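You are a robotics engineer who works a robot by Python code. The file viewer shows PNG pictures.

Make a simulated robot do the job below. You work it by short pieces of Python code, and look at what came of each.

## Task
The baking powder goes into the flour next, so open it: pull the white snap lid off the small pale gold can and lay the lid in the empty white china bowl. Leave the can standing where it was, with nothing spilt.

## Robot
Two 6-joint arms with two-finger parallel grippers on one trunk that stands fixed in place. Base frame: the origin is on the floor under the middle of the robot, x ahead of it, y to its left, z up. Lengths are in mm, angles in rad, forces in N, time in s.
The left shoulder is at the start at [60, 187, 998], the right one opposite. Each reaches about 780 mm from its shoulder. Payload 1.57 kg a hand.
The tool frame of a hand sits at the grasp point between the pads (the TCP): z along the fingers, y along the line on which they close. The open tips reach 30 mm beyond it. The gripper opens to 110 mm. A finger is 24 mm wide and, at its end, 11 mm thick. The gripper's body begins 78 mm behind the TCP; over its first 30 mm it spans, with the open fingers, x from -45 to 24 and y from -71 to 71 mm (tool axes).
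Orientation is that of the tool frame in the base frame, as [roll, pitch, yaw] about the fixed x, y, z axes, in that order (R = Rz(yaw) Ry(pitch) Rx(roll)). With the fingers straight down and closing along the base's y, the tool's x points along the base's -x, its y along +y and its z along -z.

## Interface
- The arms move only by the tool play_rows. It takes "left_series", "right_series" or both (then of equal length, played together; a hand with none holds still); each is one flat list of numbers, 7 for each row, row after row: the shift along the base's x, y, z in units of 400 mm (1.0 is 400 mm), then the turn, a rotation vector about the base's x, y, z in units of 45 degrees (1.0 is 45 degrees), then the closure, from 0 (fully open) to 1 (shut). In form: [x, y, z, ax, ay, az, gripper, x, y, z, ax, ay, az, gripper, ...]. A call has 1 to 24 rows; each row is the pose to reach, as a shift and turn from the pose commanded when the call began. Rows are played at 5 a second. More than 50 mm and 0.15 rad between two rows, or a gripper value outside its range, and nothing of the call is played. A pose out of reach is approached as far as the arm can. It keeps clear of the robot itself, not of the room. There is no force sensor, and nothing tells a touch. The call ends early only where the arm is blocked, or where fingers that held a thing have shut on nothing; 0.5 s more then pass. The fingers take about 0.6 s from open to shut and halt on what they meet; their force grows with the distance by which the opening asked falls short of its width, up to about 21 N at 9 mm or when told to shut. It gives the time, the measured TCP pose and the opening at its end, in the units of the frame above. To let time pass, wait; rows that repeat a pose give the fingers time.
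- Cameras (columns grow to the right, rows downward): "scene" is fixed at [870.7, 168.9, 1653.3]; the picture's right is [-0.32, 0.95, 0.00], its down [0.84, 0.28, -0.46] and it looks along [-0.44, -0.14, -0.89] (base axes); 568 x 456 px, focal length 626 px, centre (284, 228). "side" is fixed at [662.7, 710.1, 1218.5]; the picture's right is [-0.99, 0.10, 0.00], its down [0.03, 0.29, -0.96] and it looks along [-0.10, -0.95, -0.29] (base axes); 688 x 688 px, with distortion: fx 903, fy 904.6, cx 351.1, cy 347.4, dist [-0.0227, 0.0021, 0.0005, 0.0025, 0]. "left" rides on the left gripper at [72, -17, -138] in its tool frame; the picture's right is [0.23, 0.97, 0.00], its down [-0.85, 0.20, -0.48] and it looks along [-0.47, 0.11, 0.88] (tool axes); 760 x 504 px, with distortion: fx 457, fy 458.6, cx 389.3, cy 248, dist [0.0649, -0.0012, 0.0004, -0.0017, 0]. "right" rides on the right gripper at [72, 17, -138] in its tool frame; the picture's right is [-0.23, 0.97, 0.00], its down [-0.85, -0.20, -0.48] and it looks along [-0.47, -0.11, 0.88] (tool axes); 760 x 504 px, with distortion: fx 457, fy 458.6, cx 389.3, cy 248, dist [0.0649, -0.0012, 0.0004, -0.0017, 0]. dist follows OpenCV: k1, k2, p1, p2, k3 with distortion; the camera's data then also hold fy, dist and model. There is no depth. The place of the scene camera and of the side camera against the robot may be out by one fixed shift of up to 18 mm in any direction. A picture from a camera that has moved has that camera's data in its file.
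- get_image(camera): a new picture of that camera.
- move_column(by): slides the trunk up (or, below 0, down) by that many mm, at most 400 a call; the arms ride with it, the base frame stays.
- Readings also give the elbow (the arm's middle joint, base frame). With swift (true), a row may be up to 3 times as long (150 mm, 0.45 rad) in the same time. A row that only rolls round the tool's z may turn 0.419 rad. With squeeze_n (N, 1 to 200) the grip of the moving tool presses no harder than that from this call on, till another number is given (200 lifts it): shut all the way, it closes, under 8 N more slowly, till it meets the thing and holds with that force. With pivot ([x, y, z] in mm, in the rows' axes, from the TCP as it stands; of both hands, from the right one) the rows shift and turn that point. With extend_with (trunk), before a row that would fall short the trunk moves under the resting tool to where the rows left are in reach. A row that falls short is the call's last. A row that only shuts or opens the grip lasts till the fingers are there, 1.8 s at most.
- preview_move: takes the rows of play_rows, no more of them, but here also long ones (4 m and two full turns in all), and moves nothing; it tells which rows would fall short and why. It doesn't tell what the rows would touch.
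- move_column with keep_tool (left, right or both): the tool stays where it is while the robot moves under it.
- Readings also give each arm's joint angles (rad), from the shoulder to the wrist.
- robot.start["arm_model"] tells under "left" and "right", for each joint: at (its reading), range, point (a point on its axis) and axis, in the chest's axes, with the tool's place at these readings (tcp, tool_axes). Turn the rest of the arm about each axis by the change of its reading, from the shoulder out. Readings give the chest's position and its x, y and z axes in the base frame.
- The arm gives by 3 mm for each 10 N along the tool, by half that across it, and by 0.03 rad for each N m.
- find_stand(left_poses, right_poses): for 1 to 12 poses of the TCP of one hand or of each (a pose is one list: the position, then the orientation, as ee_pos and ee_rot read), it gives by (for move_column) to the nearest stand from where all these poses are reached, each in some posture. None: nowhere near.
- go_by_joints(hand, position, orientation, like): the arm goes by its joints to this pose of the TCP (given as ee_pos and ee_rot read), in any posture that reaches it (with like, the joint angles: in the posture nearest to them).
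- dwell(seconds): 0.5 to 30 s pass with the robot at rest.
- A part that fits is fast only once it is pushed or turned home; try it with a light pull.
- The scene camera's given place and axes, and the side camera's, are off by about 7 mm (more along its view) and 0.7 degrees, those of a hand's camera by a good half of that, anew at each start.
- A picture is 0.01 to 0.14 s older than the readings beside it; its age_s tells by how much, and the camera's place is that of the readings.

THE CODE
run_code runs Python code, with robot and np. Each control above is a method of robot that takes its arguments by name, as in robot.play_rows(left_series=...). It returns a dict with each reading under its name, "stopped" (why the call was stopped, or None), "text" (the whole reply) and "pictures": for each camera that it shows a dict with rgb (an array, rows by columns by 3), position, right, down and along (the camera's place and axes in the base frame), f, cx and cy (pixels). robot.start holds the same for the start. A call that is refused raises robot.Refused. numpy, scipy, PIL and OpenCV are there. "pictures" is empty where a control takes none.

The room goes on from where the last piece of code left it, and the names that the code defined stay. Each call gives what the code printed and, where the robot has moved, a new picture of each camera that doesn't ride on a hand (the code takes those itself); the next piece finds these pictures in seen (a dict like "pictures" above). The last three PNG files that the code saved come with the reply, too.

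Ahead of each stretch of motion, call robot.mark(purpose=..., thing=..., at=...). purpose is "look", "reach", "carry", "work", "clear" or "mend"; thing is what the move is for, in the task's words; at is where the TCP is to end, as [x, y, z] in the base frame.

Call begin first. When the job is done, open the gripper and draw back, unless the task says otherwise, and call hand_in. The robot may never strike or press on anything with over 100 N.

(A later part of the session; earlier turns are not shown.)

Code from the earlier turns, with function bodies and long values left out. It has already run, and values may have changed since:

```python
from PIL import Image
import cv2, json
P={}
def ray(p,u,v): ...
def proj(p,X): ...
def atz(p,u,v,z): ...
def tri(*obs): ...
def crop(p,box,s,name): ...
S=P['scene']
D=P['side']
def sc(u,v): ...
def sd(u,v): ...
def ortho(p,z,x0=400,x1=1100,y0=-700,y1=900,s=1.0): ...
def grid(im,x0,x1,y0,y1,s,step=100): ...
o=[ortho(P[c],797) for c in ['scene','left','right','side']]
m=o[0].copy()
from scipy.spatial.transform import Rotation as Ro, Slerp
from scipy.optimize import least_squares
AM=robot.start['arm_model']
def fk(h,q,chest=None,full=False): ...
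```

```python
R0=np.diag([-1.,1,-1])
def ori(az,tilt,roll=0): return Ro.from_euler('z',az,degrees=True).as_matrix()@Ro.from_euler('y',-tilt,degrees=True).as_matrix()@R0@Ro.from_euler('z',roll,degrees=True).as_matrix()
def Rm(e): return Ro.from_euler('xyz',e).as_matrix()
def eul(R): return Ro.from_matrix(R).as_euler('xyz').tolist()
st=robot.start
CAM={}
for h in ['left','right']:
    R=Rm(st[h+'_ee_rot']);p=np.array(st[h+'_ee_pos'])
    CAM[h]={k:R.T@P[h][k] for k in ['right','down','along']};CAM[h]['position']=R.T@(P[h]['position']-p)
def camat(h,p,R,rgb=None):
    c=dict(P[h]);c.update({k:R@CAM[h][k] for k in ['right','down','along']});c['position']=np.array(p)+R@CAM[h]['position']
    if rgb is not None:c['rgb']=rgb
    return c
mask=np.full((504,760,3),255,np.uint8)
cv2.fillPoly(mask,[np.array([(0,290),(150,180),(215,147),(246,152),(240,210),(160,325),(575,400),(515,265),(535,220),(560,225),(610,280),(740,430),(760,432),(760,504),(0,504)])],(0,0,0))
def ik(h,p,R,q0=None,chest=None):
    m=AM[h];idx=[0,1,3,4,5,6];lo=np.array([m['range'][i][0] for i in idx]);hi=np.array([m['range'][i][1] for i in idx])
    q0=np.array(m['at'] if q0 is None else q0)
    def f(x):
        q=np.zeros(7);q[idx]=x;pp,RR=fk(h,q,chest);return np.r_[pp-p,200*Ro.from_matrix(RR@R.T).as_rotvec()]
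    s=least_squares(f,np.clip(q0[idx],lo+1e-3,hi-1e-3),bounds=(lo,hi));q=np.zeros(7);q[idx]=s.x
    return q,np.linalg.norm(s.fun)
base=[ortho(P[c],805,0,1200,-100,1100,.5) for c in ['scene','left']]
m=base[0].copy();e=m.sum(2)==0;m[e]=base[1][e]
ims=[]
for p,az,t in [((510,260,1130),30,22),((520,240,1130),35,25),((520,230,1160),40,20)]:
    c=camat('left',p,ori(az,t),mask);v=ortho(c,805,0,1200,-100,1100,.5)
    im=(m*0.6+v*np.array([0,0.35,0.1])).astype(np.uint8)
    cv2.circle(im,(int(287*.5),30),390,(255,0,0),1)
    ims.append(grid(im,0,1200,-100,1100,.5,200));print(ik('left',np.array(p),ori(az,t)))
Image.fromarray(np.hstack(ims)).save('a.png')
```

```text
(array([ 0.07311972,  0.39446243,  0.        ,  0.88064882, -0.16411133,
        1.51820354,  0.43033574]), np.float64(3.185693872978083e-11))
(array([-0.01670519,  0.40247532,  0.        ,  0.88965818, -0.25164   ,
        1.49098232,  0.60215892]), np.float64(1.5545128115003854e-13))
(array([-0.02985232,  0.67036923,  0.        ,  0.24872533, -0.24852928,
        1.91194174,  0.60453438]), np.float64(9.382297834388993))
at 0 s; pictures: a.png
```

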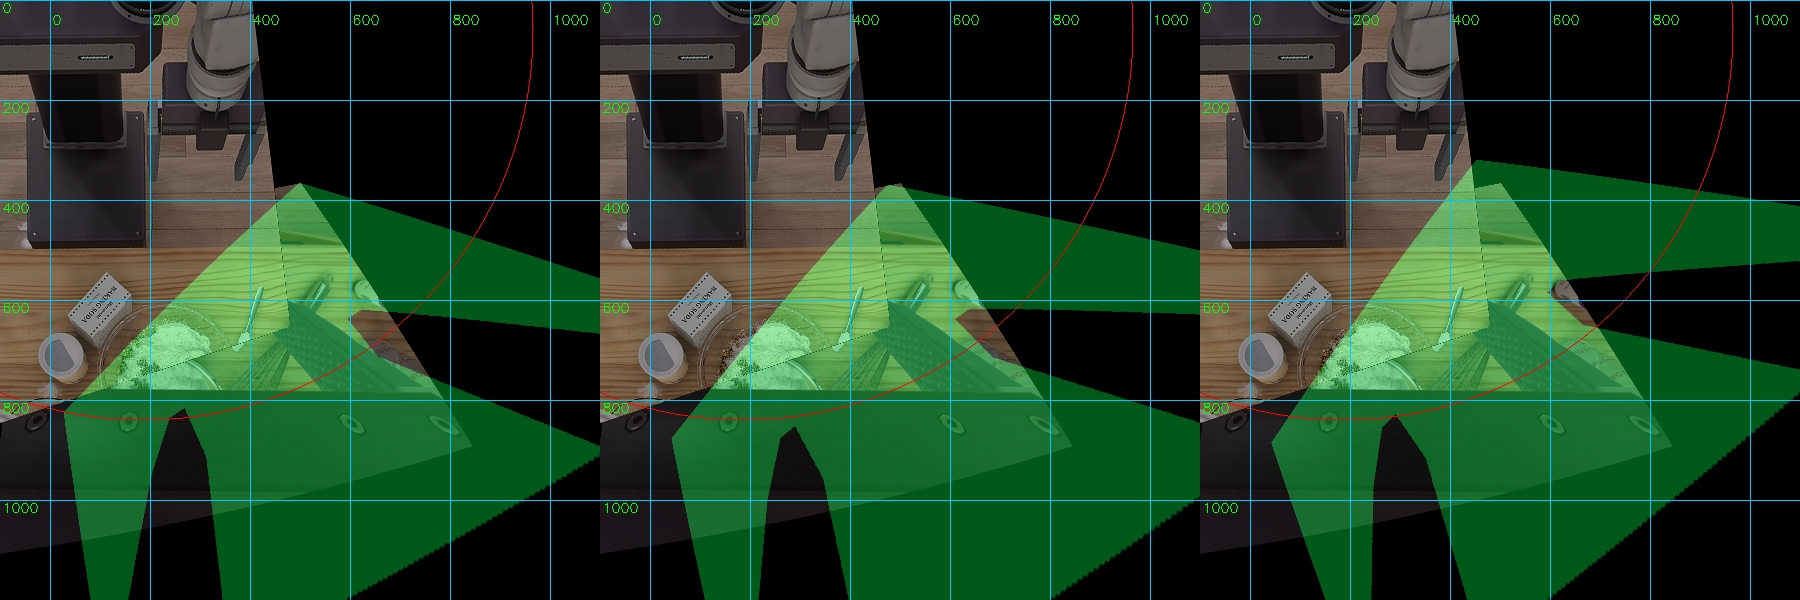

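```python
CMD={h:[np.array(st[h+'_ee_pos'],float),Rm(st[h+'_ee_rot']),0.0] for h in ['left','right']}
def ease(n,a=0.3):
    t=np.linspace(0,1,401);v=np.minimum(1,np.minimum(t/a,(1-t)/a))+0.08;s=np.r_[0,np.cumsum((v[1:]+v[:-1])/2)];s/=s[-1]
    return np.interp(np.arange(1,n+1)/n,t,s)
def line(h,p,R=None,g=None,n=10,via=None):
    p0,Ra,g0=CMD[h];R=Ra if R is None else R;g=g0 if g is None else g
    rv=Ro.from_matrix(R@Ra.T).as_rotvec();pts=[p0]+[np.array(v,float) for v in (via or [])]+[np.array(p,float)]
    out=[]
    for s in ease(n):
        q=pts
        while len(q)>1:q=[a*(1-s)+b*s for a,b in zip(q[:-1],q[1:])]
        out.append((q[0],Ro.from_rotvec(rv*s).as_matrix()@Ra,g0+(g-g0)*s))
    return out
def rows(h,path):
    p0,Ra,_=CMD[h];o=[]
    for p,R,g in path:o+=list((p-p0)/400)+list(Ro.from_matrix(R@Ra.T).as_rotvec()/(np.pi/4))+[float(np.clip(g,0,1))]
    return [float(x) for x in o]
def prev(**paths):
    r=robot.preview_move(**{h+'_series':rows(h,pa) for h,pa in paths.items()});print(r['text']);return r
def play(left=None,right=None,**kw):
    global LAST
    paths={h:pa for h,pa in (('left',left),('right',right)) if pa is not None}
    r=robot.play_rows(**{h+'_series':rows(h,pa) for h,pa in paths.items()},**kw)
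    for h,pa in paths.items():CMD[h]=list(pa[-1])
    LAST=r;print(r['text'])
    for h in paths:print(h,'err',(np.array(r[h+'_ee_pos'])-CMD[h][0]).round(1),Ro.from_matrix(Rm(r[h+'_ee_rot'])@CMD[h][1].T).as_rotvec().round(3))
    return r
def shot(c,name=None,s=2):
    p=robot.get_image(camera=c)['pictures'][c]
    if name:crop(p,(0,0,p['rgb'].shape[1],p['rgb'].shape[0]),s,name)
    return p
pa=line('left',(520,260,1120),ori(36,24),n=8)
prev(left=pa)
robot.mark(purpose='look',thing='empty white china bowl',at=[520,260,1120])
play(left=pa)
L1=shot('left','l.png')
```

```text
every row is in reach
clock: 2.7
left_ee_pos: [520.9, 260.7, 1120.6]
left_ee_rot: [3.137, 0.424, -2.514]
left_finger_gap: 110.4
left_joint angles: [0.037, 0.407, 0.0, 0.906, -0.236, 1.473, 0.571]
left_elbow: [205.2, 193.1, 1248.5]
right_ee_pos: [462.0, -188.2, 1109.8]
right_ee_rot: [-3.141, 0.001, 3.14]
right_finger_gap: 110.0
right_joint angles: [0.003, 0.592, 0.0, 0.536, 0.0, 2.012, -0.003]
right_elbow: [246.5, -187.4, 1216.7]
left joints allow a turn about the tool's z of: [3.491, -2.443]
trunk travel left (down, up): [-526.0, 464.0]
chest position: [2.3, 0.1, 998.9]
chest axes: [[1.0, 0.0, -0.0015], [0.0, 1.0, -0.0001], [0.0015, 0.0001, 1.0]]
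left err [0.9 0.7 0.6] [ 0.006 -0.002  0.001]
at 3 s; pictures: scene, side, l.png
```

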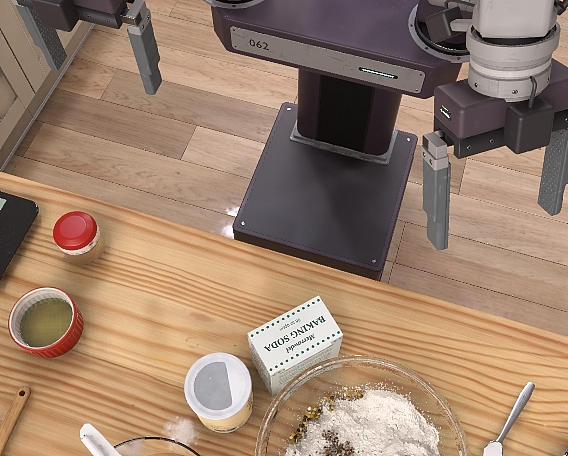

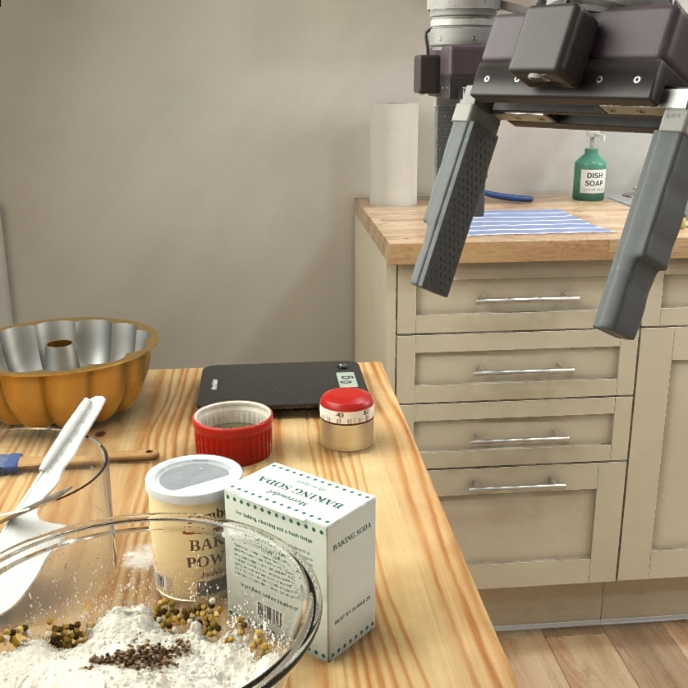

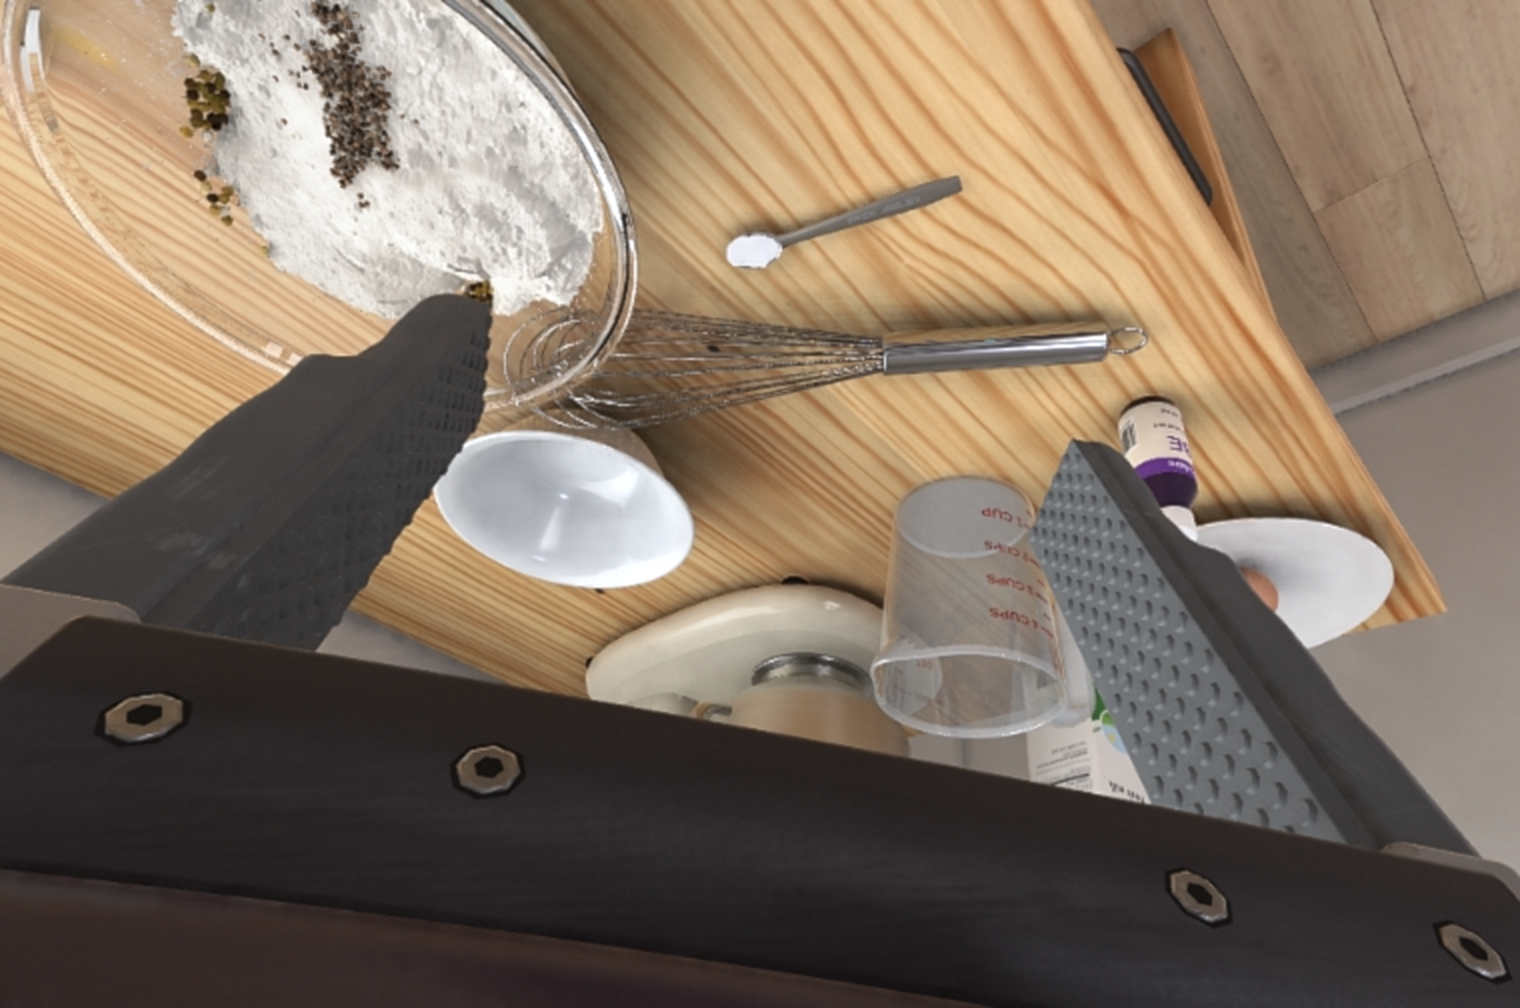

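```python
crop(L1,(200,170,380,320),8,'a.png')
Image.fromarray(grid(ortho(L1,805,400,1300,0,1100,1.2),400,1300,0,1100,1.2)).save('b.png')
rim=[(437,490),(470,440),(540,429),(620,452),(680,500),(694,535),(670,572),(600,588),(520,573),(460,535)]
def circ(pts):
    pts=np.array(pts)[:,:2];A=np.c_[2*pts,np.ones(len(pts))];s=np.linalg.lstsq(A,(pts**2).sum(1),rcond=None)[0];r=np.sqrt(s[2]+s[0]**2+s[1]**2)
    return s[:2].round(1),round(r,1),round(np.std(np.linalg.norm(pts-s[:2],axis=1)),2)
for z in (850,860,870,880,890,900):
    print(z,circ([atz(L1,u/2,v/2,z) for u,v in rim]))
print('spoon',tri((L1,753/2,250/2),(P['left'],463,311.5)),'whisk loop',tri((L1,1127/2,340/2),(P['left'],685,242)))
print('spoon end',tri((L1,961/2,183/2),(S,448+670/8,356+212/8)))
```

```text
850 (array([915.7, 437.5]), np.float64(90.7), np.float64(1.57))
860 (array([902.5, 430.3]), np.float64(88.2), np.float64(1.53))
870 (array([889.3, 423.1]), np.float64(85.8), np.float64(1.48))
880 (array([876.1, 416. ]), np.float64(83.3), np.float64(1.44))
890 (array([862.9, 408.8]), np.float64(80.8), np.float64(1.4))
900 (array([849.7, 401.6]), np.float64(78.4), np.float64(1.35))
spoon (array([674.3, 368.9, 820. ]), [1.8, 1.8]) whisk loop (array([549.5, 538.5, 826. ]), [1.9, 1.9])
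spoon end (array([572.5, 420.3, 797.8]), [4.8, 4.8])
at 3 s; pictures: a.png, b.png
```

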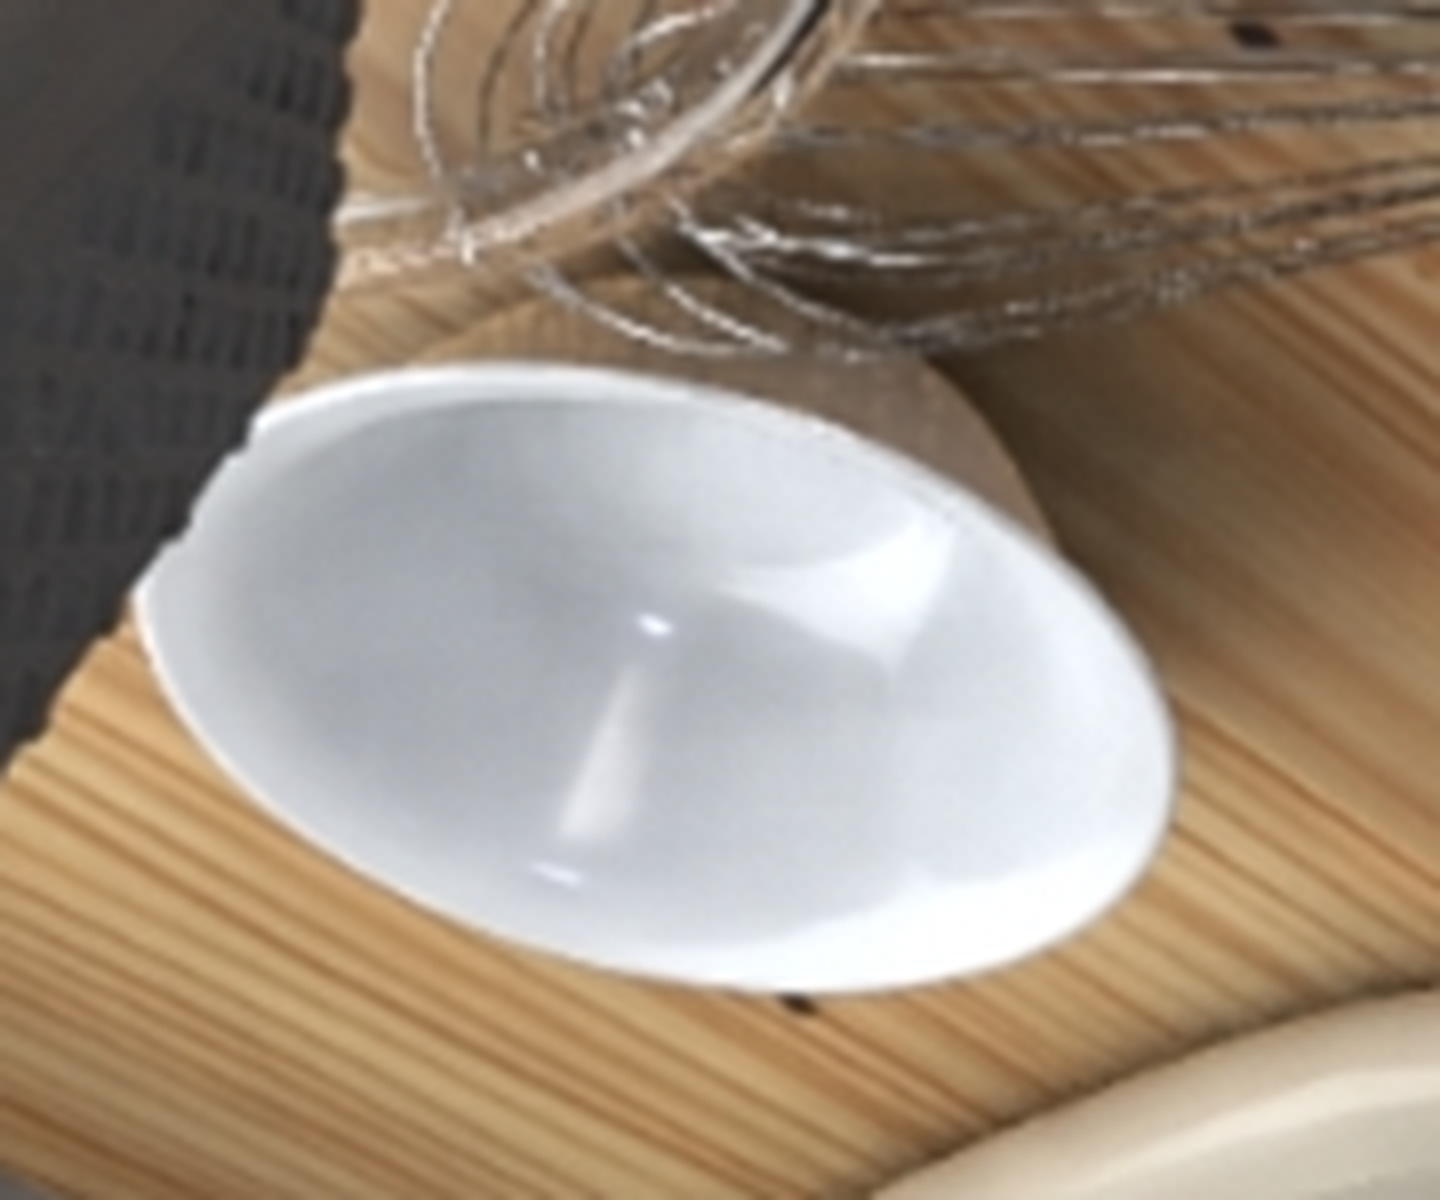

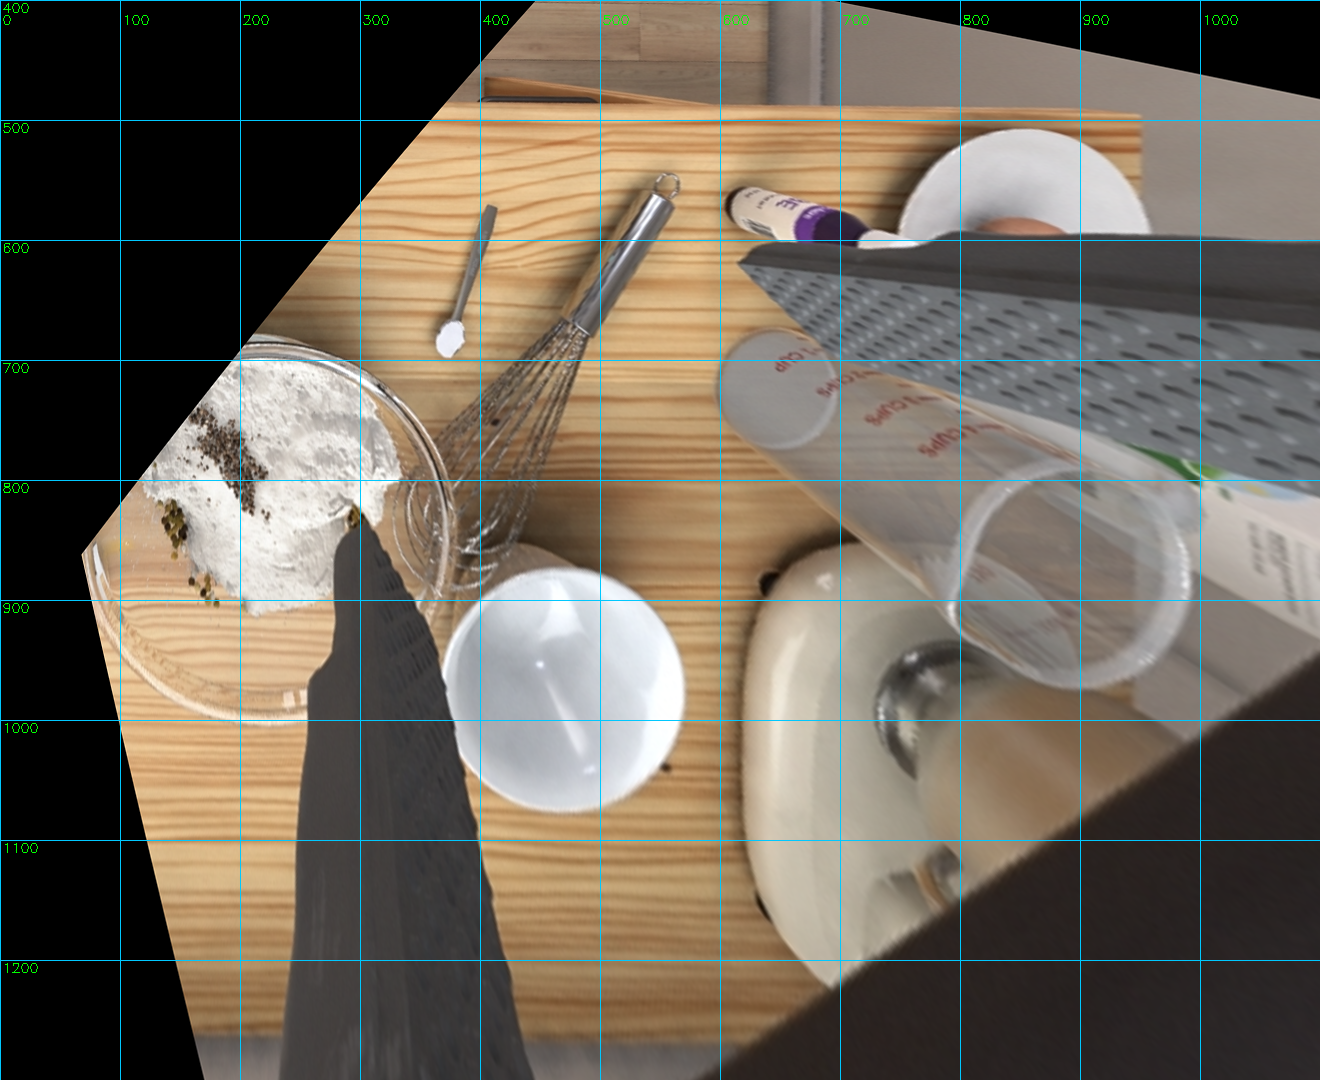

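```python
S1=seen['scene'];D1=seen['side'];ST1=LAST
th=np.linspace(0,2*np.pi,60)
def ring(c,r,z): return np.c_[c[0]+r*np.cos(th),c[1]+r*np.sin(th),np.full(len(th),z)]
ims=[]
for p,az,t in [((590,200,1030),14,42),((600,200,1020),18,45),((610,190,1015),10,48),((620,160,1010),0,48),((620,150,1010),-6,45),((600,200,1020),22,42)]:
    c=camat('left',p,ori(az,t));im=(mask*0.5).astype(np.uint8)
    for rg,col in [(ring((889,423),86,870),(255,255,255)),(ring((765,228),122,915),(0,255,255)),(ring((724,38),40,904),(255,255,0))]:
        cv2.polylines(im,[np.clip(proj(c,rg),-3000,3000).astype(np.int32)],False,col,2)
    ims.append(im);print(c['position'].round())
Image.fromarray(np.vstack([np.hstack(ims[:3]),np.hstack(ims[3:])])).save('a.png')
print(L1['position'])
# glass bowl rim
gs=[(766,1360),(790,1265),(850,1170),(940,1098),(1070,1065),(1200,1092),(1320,1180),(1385,1280),(1405,1360)]
gl=[(3,20),(12,120),(60,215),(150,305),(270,372),(520,408),(600,365),(636,290),(625,190),(570,90),(490,5)]
gd=[(2,545),(60,527),(150,514),(220,518),(280,543),(315,585),(321,620),(305,660),(275,686)]
for z in (900,910,920,930,940):
    print(z,circ([atz(S,u/3,v/3,z) for u,v in gs]),circ([atz(L1,u/2,v/2,z) for u,v in gl]),circ([atz(D,u,v,z) for u,v in gd]))
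```

```text
[ 453.  148. 1086.]
[ 465.  138. 1068.]
[ 465.  147. 1055.]
[ 470.  143. 1050.]
[ 471.  149. 1058.]
[ 472.  130. 1076.]
[ 430.4  173.6 1217.8]
900 (array([755.7, 225.4]), np.float64(121.9), np.float64(0.72)) (array([751.5, 211.3]), np.float64(123.6), np.float64(2.79)) (array([756.7, 213.3]), np.float64(127.2), np.float64(1.35))
910 (array([757.2, 224.7]), np.float64(120.3), np.float64(0.71)) (array([741.4, 210.1]), np.float64(119.7), np.float64(2.7)) (array([753.8, 228.9]), np.float64(123.2), np.float64(1.31))
920 (array([758.7, 223.9]), np.float64(118.7), np.float64(0.7)) (array([731.3, 208.9]), np.float64(115.8), np.float64(2.61)) (array([750.8, 244.5]), np.float64(119.2), np.float64(1.27))
930 (array([760.3, 223.2]), np.float64(117.0), np.float64(0.69)) (array([721.2, 207.8]), np.float64(111.9), np.float64(2.52)) (array([747.9, 260.1]), np.float64(115.2), np.float64(1.22))
940 (array([761.8, 222.4]), np.float64(115.4), np.float64(0.68)) (array([711.1, 206.6]), np.float64(108.0), np.float64(2.44)) (array([744.9, 275.7]), np.float64(111.3), np.float64(1.18))
at 3 s; pictures: none, as the robot has not moved
```

View /workdir/runs/start0/a.png

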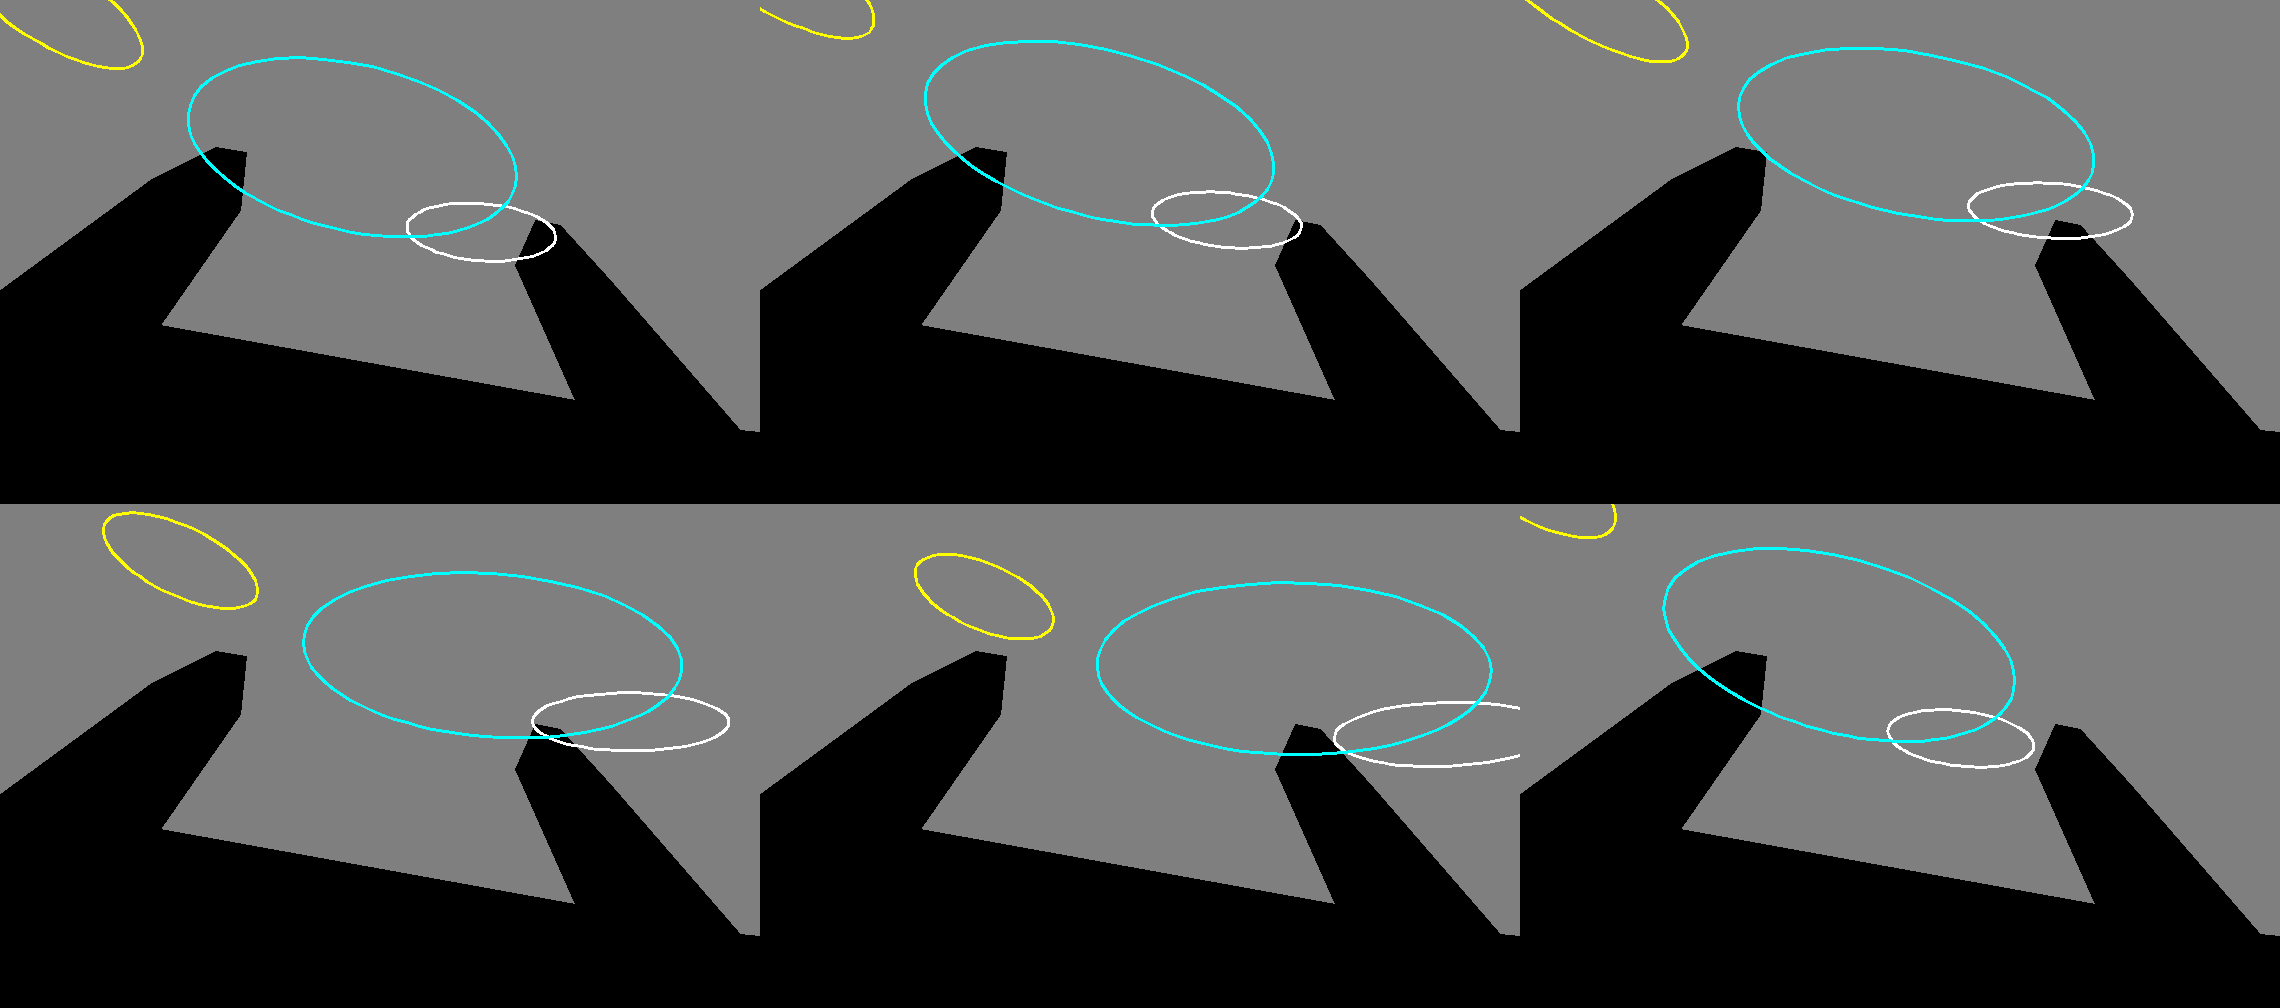

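```python
np.set_printoptions(suppress=True,precision=3,linewidth=160)
Rr=ori(52,66);gr=np.array([722,33,855.])
pre_r=gr-Rr[:,2]*125
pr=line('right',pre_r,Rr,g=0.1,n=16,via=[gr-Rr[:,2]*250+[0,0,20]])
pl=line('left',(620,160,1015),ori(0,48),n=16)
q=None
for p,R,g in pr:
    q,e=ik('right',p,R,q);print(p.round(),q,round(e,1))
print(ik('right',gr-Rr[:,2]*12,Rr,q))
prev(left=pl,right=pr)
for pa,h in((pl,'left'),(pr,'right')):
    a=[CMD[h]]+pa;print(max(np.linalg.norm(x[0]-y[0]) for x,y in zip(a,a[1:])),max(Ro.from_matrix(x[1]@y[1].T).magnitude() for x,y in zip(a,a[1:])))
prev(right=[pr[7],pr[-1],(gr-Rr[:,2]*12,Rr,0.1)])
for a in (10,20,30):
  for d in (525,535,540,545):
    R=ori(16,90-a);p=np.array([60.8+d*np.cos(np.radians(16)),187.4+d*np.sin(np.radians(16)),0])+243*R[:,2];p[2]=900
    print(a,d,p.round(),robot.find_stand(left_poses=[list(map(float,p))+eul(R)])['text'])
```

```text
[ 465. -187. 1106.] [ 0.004  0.562  0.     0.622  0.008  1.941 -0.011] 0.0
[ 473. -185. 1098.] [ 0.008  0.524  0.     0.728  0.026  1.84  -0.036] 0.0
[ 484. -180. 1085.] [ 0.014  0.482  0.     0.858  0.054  1.702 -0.078] 0.0
[ 499. -174. 1069.] [ 0.023  0.445  0.     0.998  0.096  1.535 -0.145] 0.0
[ 517. -166. 1049.] [ 0.035  0.418  0.     1.142  0.16   1.343 -0.246] 0.0
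[ 535. -156. 1029.] [ 0.049  0.41   0.     1.268  0.247  1.158 -0.378] 0.0
[ 552. -146. 1010.] [ 0.063  0.42   0.     1.369  0.363  0.993 -0.544] 0.0
[ 569. -135.  992.] [ 0.075  0.447  0.     1.447  0.517  0.856 -0.754] 0.0
[ 585. -123.  975.] [ 0.087  0.492  0.     1.501  0.715  0.756 -1.011] 0.0
[ 600. -111.  959.] [ 0.095  0.554  0.     1.531  0.948  0.704 -1.306] 0.0
[615. -97. 944.] [ 0.101  0.632  0.     1.534  1.181  0.704 -1.602] 0.0
[628. -84. 930.] [ 0.103  0.717  0.     1.511  1.367  0.743 -1.848] 0.0
[638. -74. 920.] [ 0.103  0.793  0.     1.473  1.482  0.793 -2.009] 0.0
[645. -65. 913.] [ 0.101  0.853  0.     1.433  1.549  0.837 -2.108] 0.0
[650. -60. 908.] [ 0.099  0.894  0.     1.402  1.585  0.867 -2.163] 0.0
[652. -57. 906.] [ 0.098  0.914  0.     1.385  1.599  0.882 -2.186] 0.0
(array([-0.071,  1.274,  0.   ,  0.801,  1.482,  0.749, -1.873]), np.float64(2.7484649487286333e-13))
every row is in reach
15.242811017719125 0.06501431692659525
28.722096738842346 0.12412453719197498
every row is in reach
10 525 [796. 398. 900.] by: None
10 535 [805. 401. 900.] by: None
10 540 [810. 402. 900.] by: None
10 545 [815. 404. 900.] by: None
20 525 [785. 395. 900.] by: None
20 535 [795. 398. 900.] by: None
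20 540 [799. 399. 900.] by: None
20 545 [804. 401. 900.] by: None
30 525 [768. 390. 900.] by: None
30 535 [777. 393. 900.] by: None
30 540 [782. 394. 900.] by: None
30 545 [787. 396. 900.] by: None
at 3 s; pictures: scene, side
```

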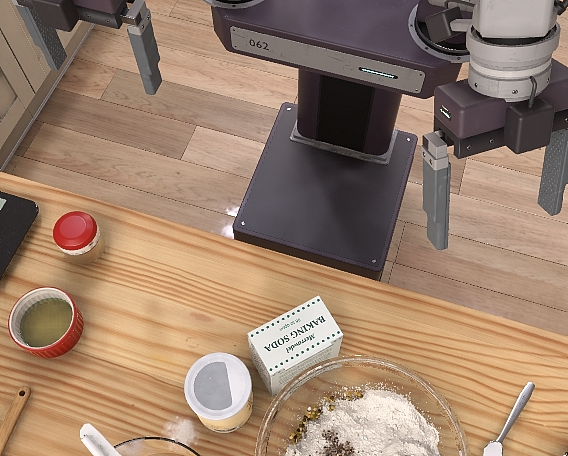

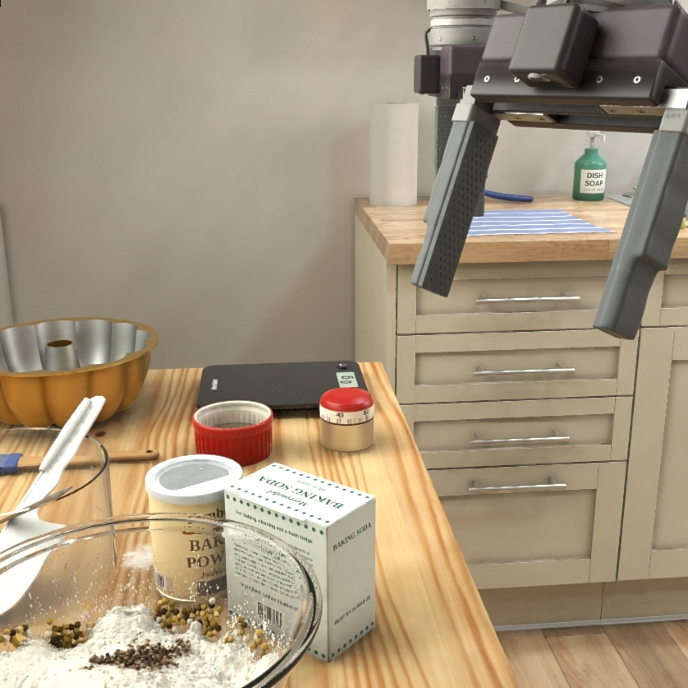

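```python
for a in (5,15,25):
  for d in (500,515,525,535,540,550):
    R=ori(16,90-a);p=np.array([60.8+d*np.cos(np.radians(16)),187.4+d*np.sin(np.radians(16)),999])+243*R[:,2]
    print(a,d,p.round(),robot.find_stand(left_poses=[list(map(float,p))+eul(R)])['text'],end=' | ')
    prev(left=line('left',p,R,n=12))
```

```text
5 500 [774. 392. 978.] by: 0.0 | left hand would fall short: row 10, 11, 12 (row 10: joint 4 at its end (1 is at the shoulder); short by 18.0 mm and 0.07 rad; another posture of the arm reaches the last pose; with extend_with the robot looks for a place from which the rows are in reach)
5 515 [789. 396. 978.] by: None | left hand would fall short: row 10, 11, 12 (row 10: joint 4 at its end (1 is at the shoulder); short by 9.0 mm and 0.035 rad; another posture of the arm reaches the last pose; with extend_with the robot looks for a place from which the rows are in reach)
5 525 [798. 399. 978.] by: None | left hand would fall short: row 10, 11, 12 (row 10: joint 4 at its end (1 is at the shoulder); short by 9.0 mm and 0.035 rad; another posture of the arm reaches the last pose; with extend_with the robot looks for a place from which the rows are in reach)
5 535 [808. 402. 978.] by: None | left hand would fall short: row 11, 12 (row 11: joint 4 at its end (1 is at the shoulder); short by 18.0 mm and 0.07 rad; another posture of the arm reaches the last pose; with extend_with the robot looks for a place from which the rows are in reach)
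5 540 [813. 403. 978.] by: None | left hand would fall short: row 11, 12 (row 11: joint 4 at its end (1 is at the shoulder); short by 9.0 mm and 0.035 rad; another posture of the arm reaches the last pose; with extend_with the robot looks for a place from which the rows are in reach)
5 550 [822. 406. 978.] by: None | left hand would fall short: row 12 (row 12: the arm is stretched; short by 10.0 mm and 0.017 rad; no clear posture reaches the last pose from here; with extend_with the robot looks for a place from which the rows are in reach)
15 500 [767. 390. 936.] by: 0.0 | left hand would fall short: row 11, 12 (row 11: joint 4 at its end (1 is at the shoulder); short by 18.0 mm and 0.052 rad; another posture of the arm reaches the last pose; with extend_with the robot looks for a place from which the rows are in reach)
15 515 [781. 394. 936.] by: None | left hand would fall short: row 11, 12 (row 11: joint 4 at its end (1 is at the shoulder); short by 9.0 mm and 0.035 rad; another posture of the arm reaches the last pose; with extend_with the robot looks for a place from which the rows are in reach)
15 525 [791. 397. 936.] by: None | left hand would fall short: row 11, 12 (row 11: joint 4 at its end (1 is at the shoulder); short by 7.0 mm and 0.017 rad; another posture of the arm reaches the last pose; with extend_with the robot looks for a place from which the rows are in reach)
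15 535 [801. 400. 936.] by: None | every row is in reach
15 540 [806. 401. 936.] by: None | every row is in reach
15 550 [815. 404. 936.] by: None | left hand would fall short: row 12 (row 12: the arm is stretched; short by 10.0 mm and 0.017 rad; no clear posture reaches the last pose from here; with extend_with the robot looks for a place from which the rows are in reach)
25 500 [753. 386. 896.] by: 0.0 | left hand would fall short: row 12 (row 12: joint 4 at its end (1 is at the shoulder); short by 8.0 mm and 0.017 rad; another posture of the arm reaches the last pose; with extend_with the robot looks for a place from which the rows are in reach)
25 515 [768. 390. 896.] by: None | left hand would fall short: row 11 (row 11: the arm can't take that pose from this posture; short by 6.0 mm and 0.017 rad; another posture of the arm reaches the last pose; with extend_with the robot looks for a place from which the rows are in reach)
25 525 [777. 393. 896.] by: None | every row is in reach
25 535 [787. 396. 896.] by: None | every row is in reach
25 540 [792. 397. 896.] by: None | every row is in reach
25 550 [801. 400. 896.] by: None | left hand would fall short: row 11, 12 (row 11: the arm is stretched; short by 4.0 mm and 0.0 rad; no clear posture reaches the last pose from here; with extend_with the robot looks for a place from which the rows are in reach)
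at 3 s; pictures: scene, side
```

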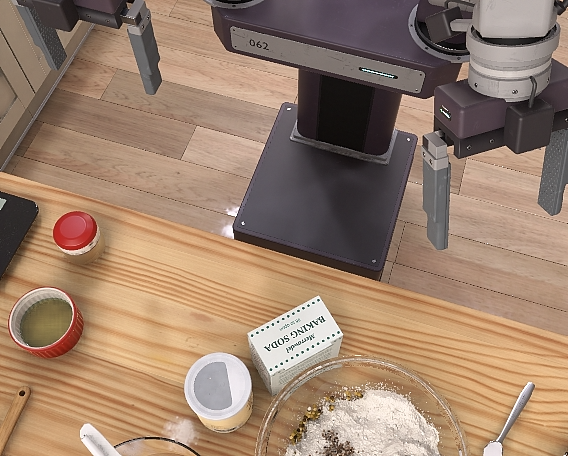

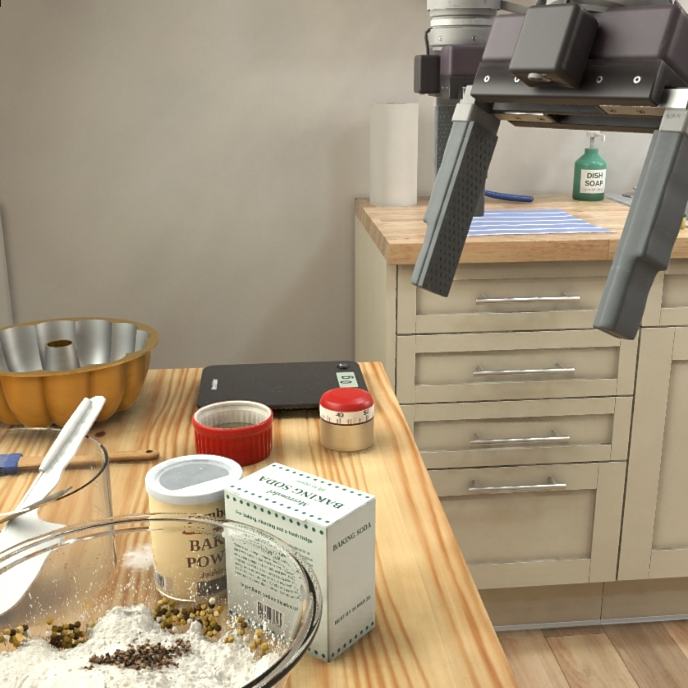

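```python
robot.mark(purpose='reach',thing='small pale gold can',at=[float(x) for x in pre_r])
ST2=play(left=pl,right=pr)
L2=shot('left','l2.png');R2=shot('right','r2.png')
```

```text
clock: 7.0
left_ee_pos: [619.5, 159.6, 1015.9]
left_ee_rot: [-3.14, 0.837, 3.14]
left_finger_gap: 110.4
left_joint angles: [-0.07, 0.37, 0.0, 1.625, -0.168, 0.312, 0.206]
left_elbow: [190.5, 176.4, 1253.7]
right_ee_pos: [649.8, -57.1, 905.6]
right_ee_rot: [-3.141, 1.149, -2.232]
right_finger_gap: 100.1
right_joint angles: [0.098, 0.899, 0.0, 1.403, 1.599, 0.881, -2.19]
right_elbow: [300.9, -209.3, 1151.7]
left joints allow a turn about the tool's z of: [3.142, -2.793]
right joints allow a turn about the tool's z of: [5.061, -0.698]
trunk travel left (down, up): [-526.0, 464.0]
chest position: [2.7, -0.1, 998.9]
chest axes: [[1.0, 0.0, -0.0019], [0.0, 1.0, 0.0001], [0.0019, -0.0001, 1.0]]
left err [-0.5 -0.4  0.9] [-0.001  0.001 -0.003]
right err [-1.9 -0.1 -0.2] [-0.002  0.002  0.001]
at 7 s; pictures: scene, side, l2.png, r2.png
```

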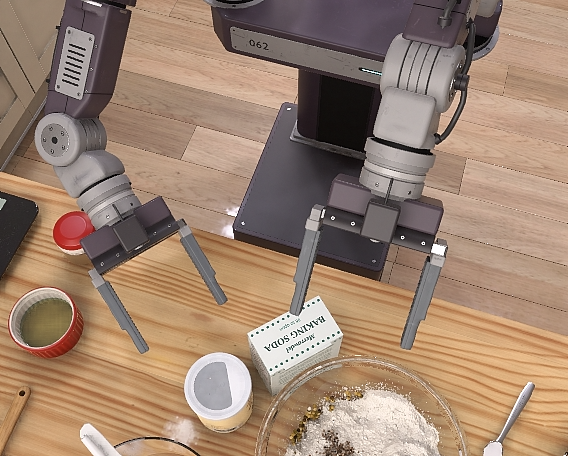

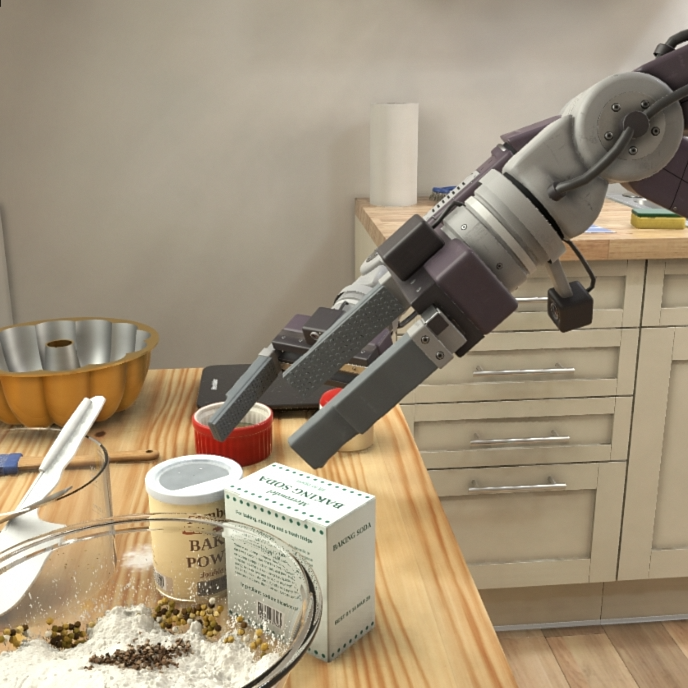

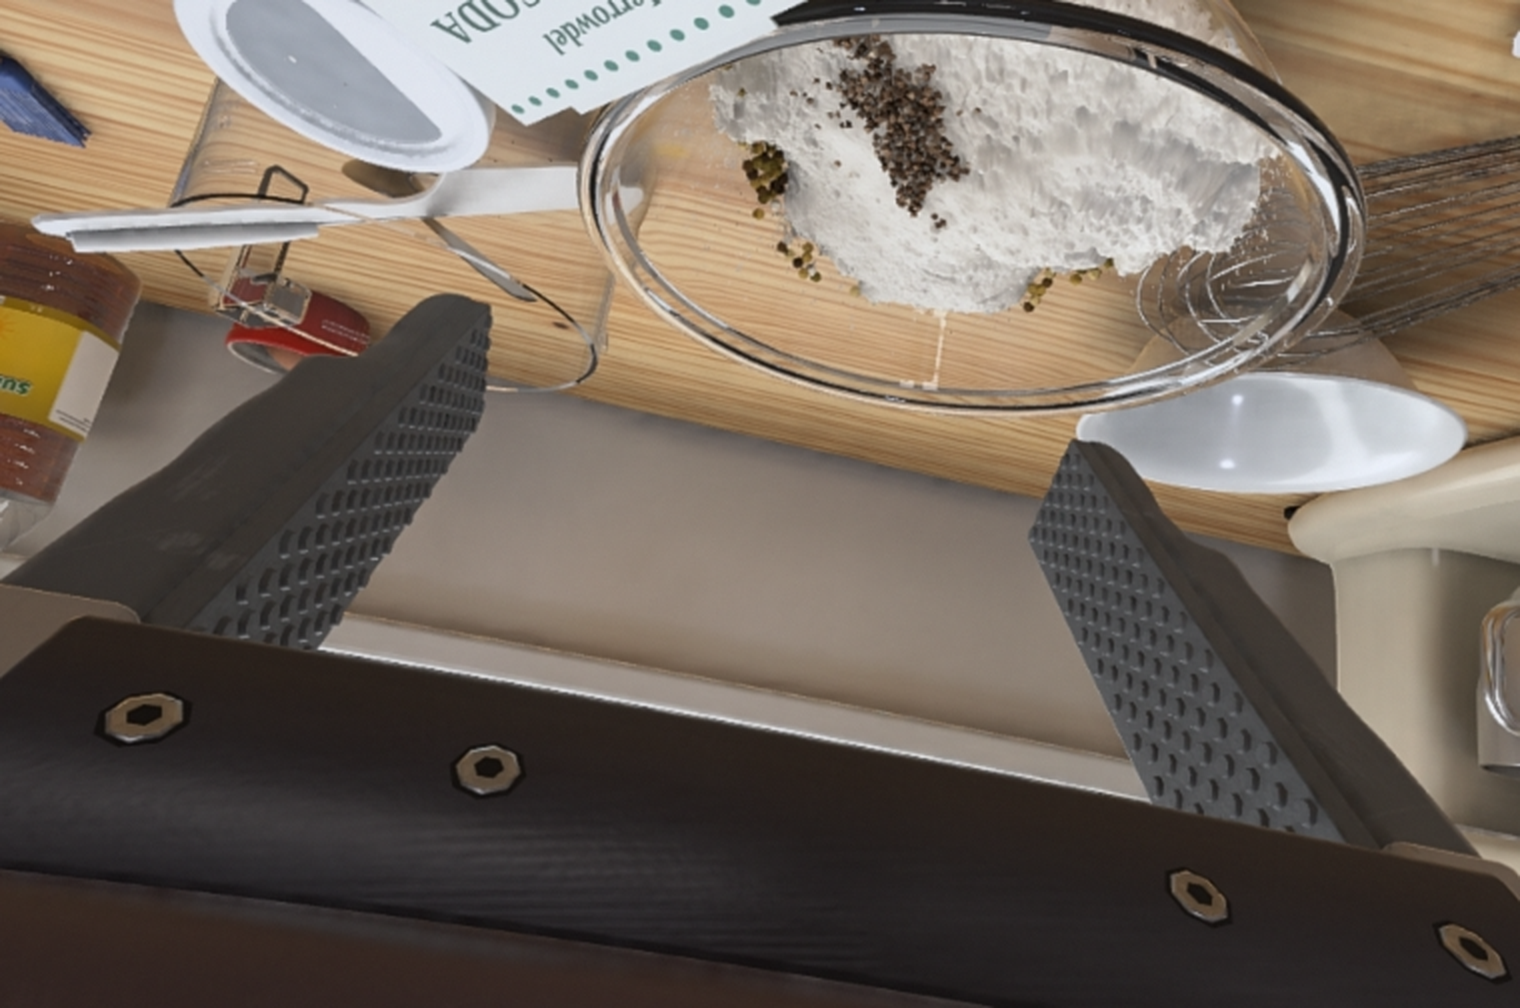

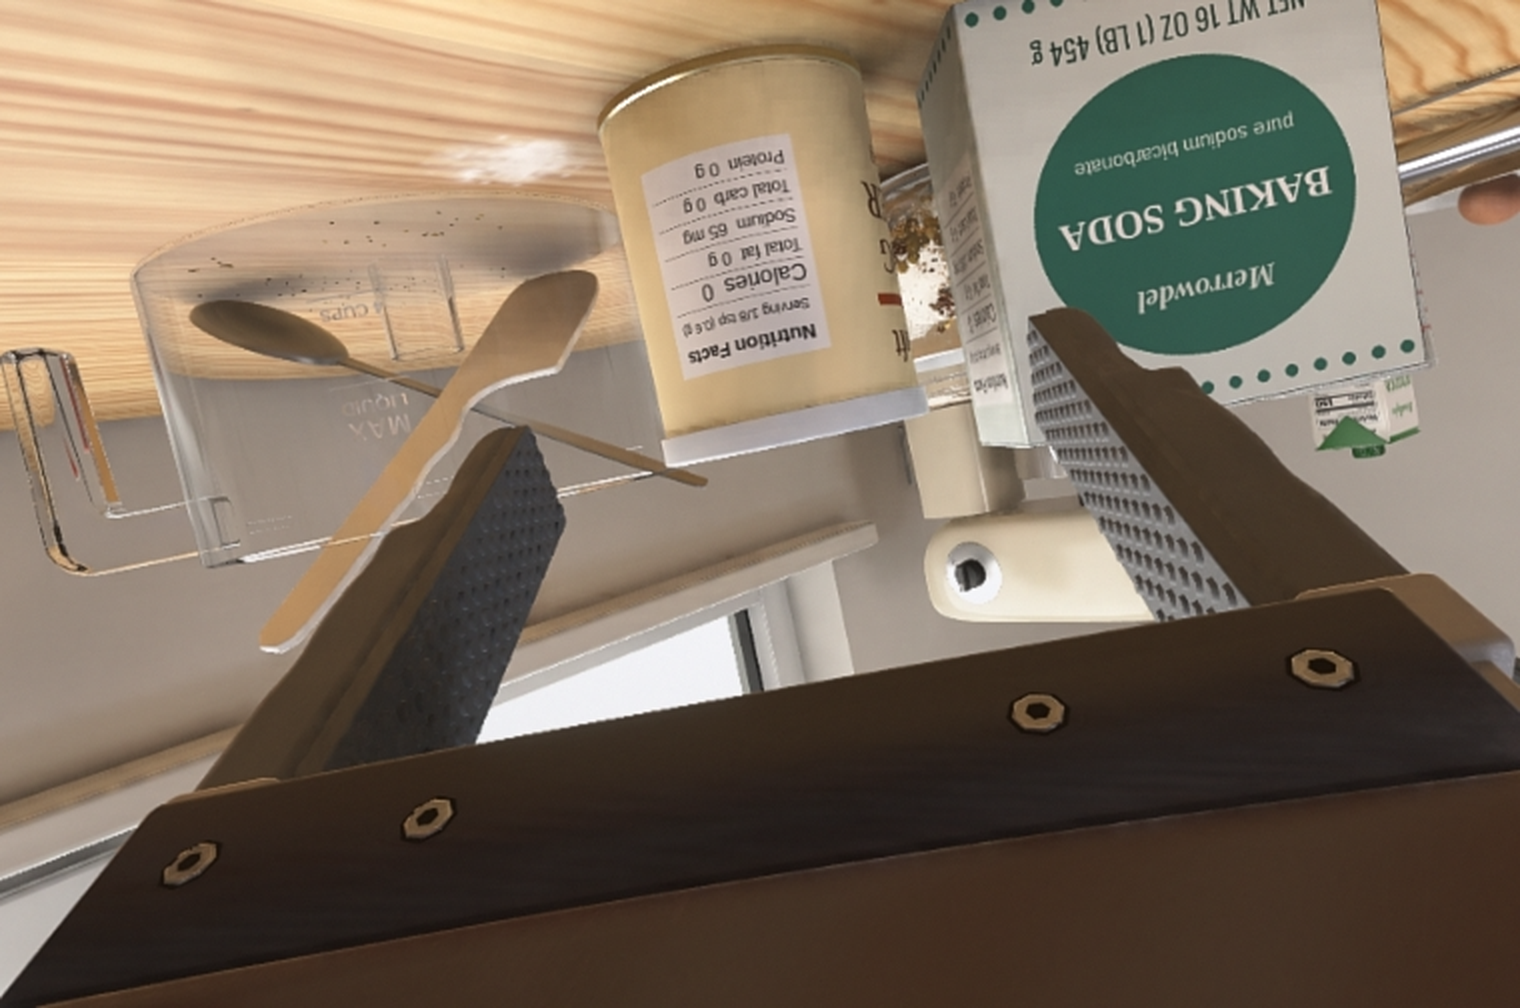

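```python
S2=seen['scene'];D2=seen['side']
def pose(stt,h): return np.array(stt[h+'_ee_pos'],float),Rm(stt[h+'_ee_rot']),stt[h+'_finger_gap']
def tips(stt,h):
    p,R,g=pose(stt,h)
    return [np.array([p+R@np.array([x,s*(g/2+t),30]) for x,t in ((-12,0),(12,0),(12,11),(-12,11))]) for s in (-1,1)]
def zoom(p,c,w,s,polys=(),pts=()):
    x0=int(c[0]-w/2);y0=int(c[1]-w/2)
    im=np.array(Image.fromarray(p['rgb']).crop((x0,y0,x0+w,y0+w)).resize((w*s,w*s),Image.BICUBIC))
    for pl_ in polys:
        uv=(proj(p,pl_)-[x0,y0]+0.5)*s;cv2.polylines(im,[uv.astype(np.int32)],True,(255,0,0),1)
    cv2.putText(im,f'{x0},{y0}',(3,14),0,0.5,(0,255,0),1)
    return im
def sheet(ims,n,name):
    while len(ims)%n:ims=ims+[np.zeros_like(ims[0])]
    Image.fromarray(np.vstack([np.hstack(ims[i:i+n]) for i in range(0,len(ims),n)])).save(name)
ims=[]
for p,stt,h in[(S,st,'left'),(S,st,'right'),(S1,ST1,'left'),(S2,ST2,'left'),(S2,ST2,'right')]:
    for t in tips(stt,h):ims.append(zoom(p,proj(p,t).mean(0),40,8,[t]))
sheet(ims,4,'c1.png')
ims=[]
for p,stt,h in[(D,st,'left'),(D,st,'right'),(D1,ST1,'left'),(D2,ST2,'left')]:
    for t in tips(stt,h):ims.append(zoom(p,proj(p,t).mean(0),90,4,[t]))
sheet(ims,4,'c2.png')
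ims=[]
for p,stt,h in[(P['left'],st,'left'),(P['right'],st,'right'),(L2,ST2,'left'),(R2,ST2,'right')]:
    for t in tips(stt,h):ims.append(zoom(p,proj(p,t).mean(0),90,4,[t]))
sheet(ims,4,'c3.png')
```

```text
at 7 s; pictures: c1.png, c2.png, c3.png
```

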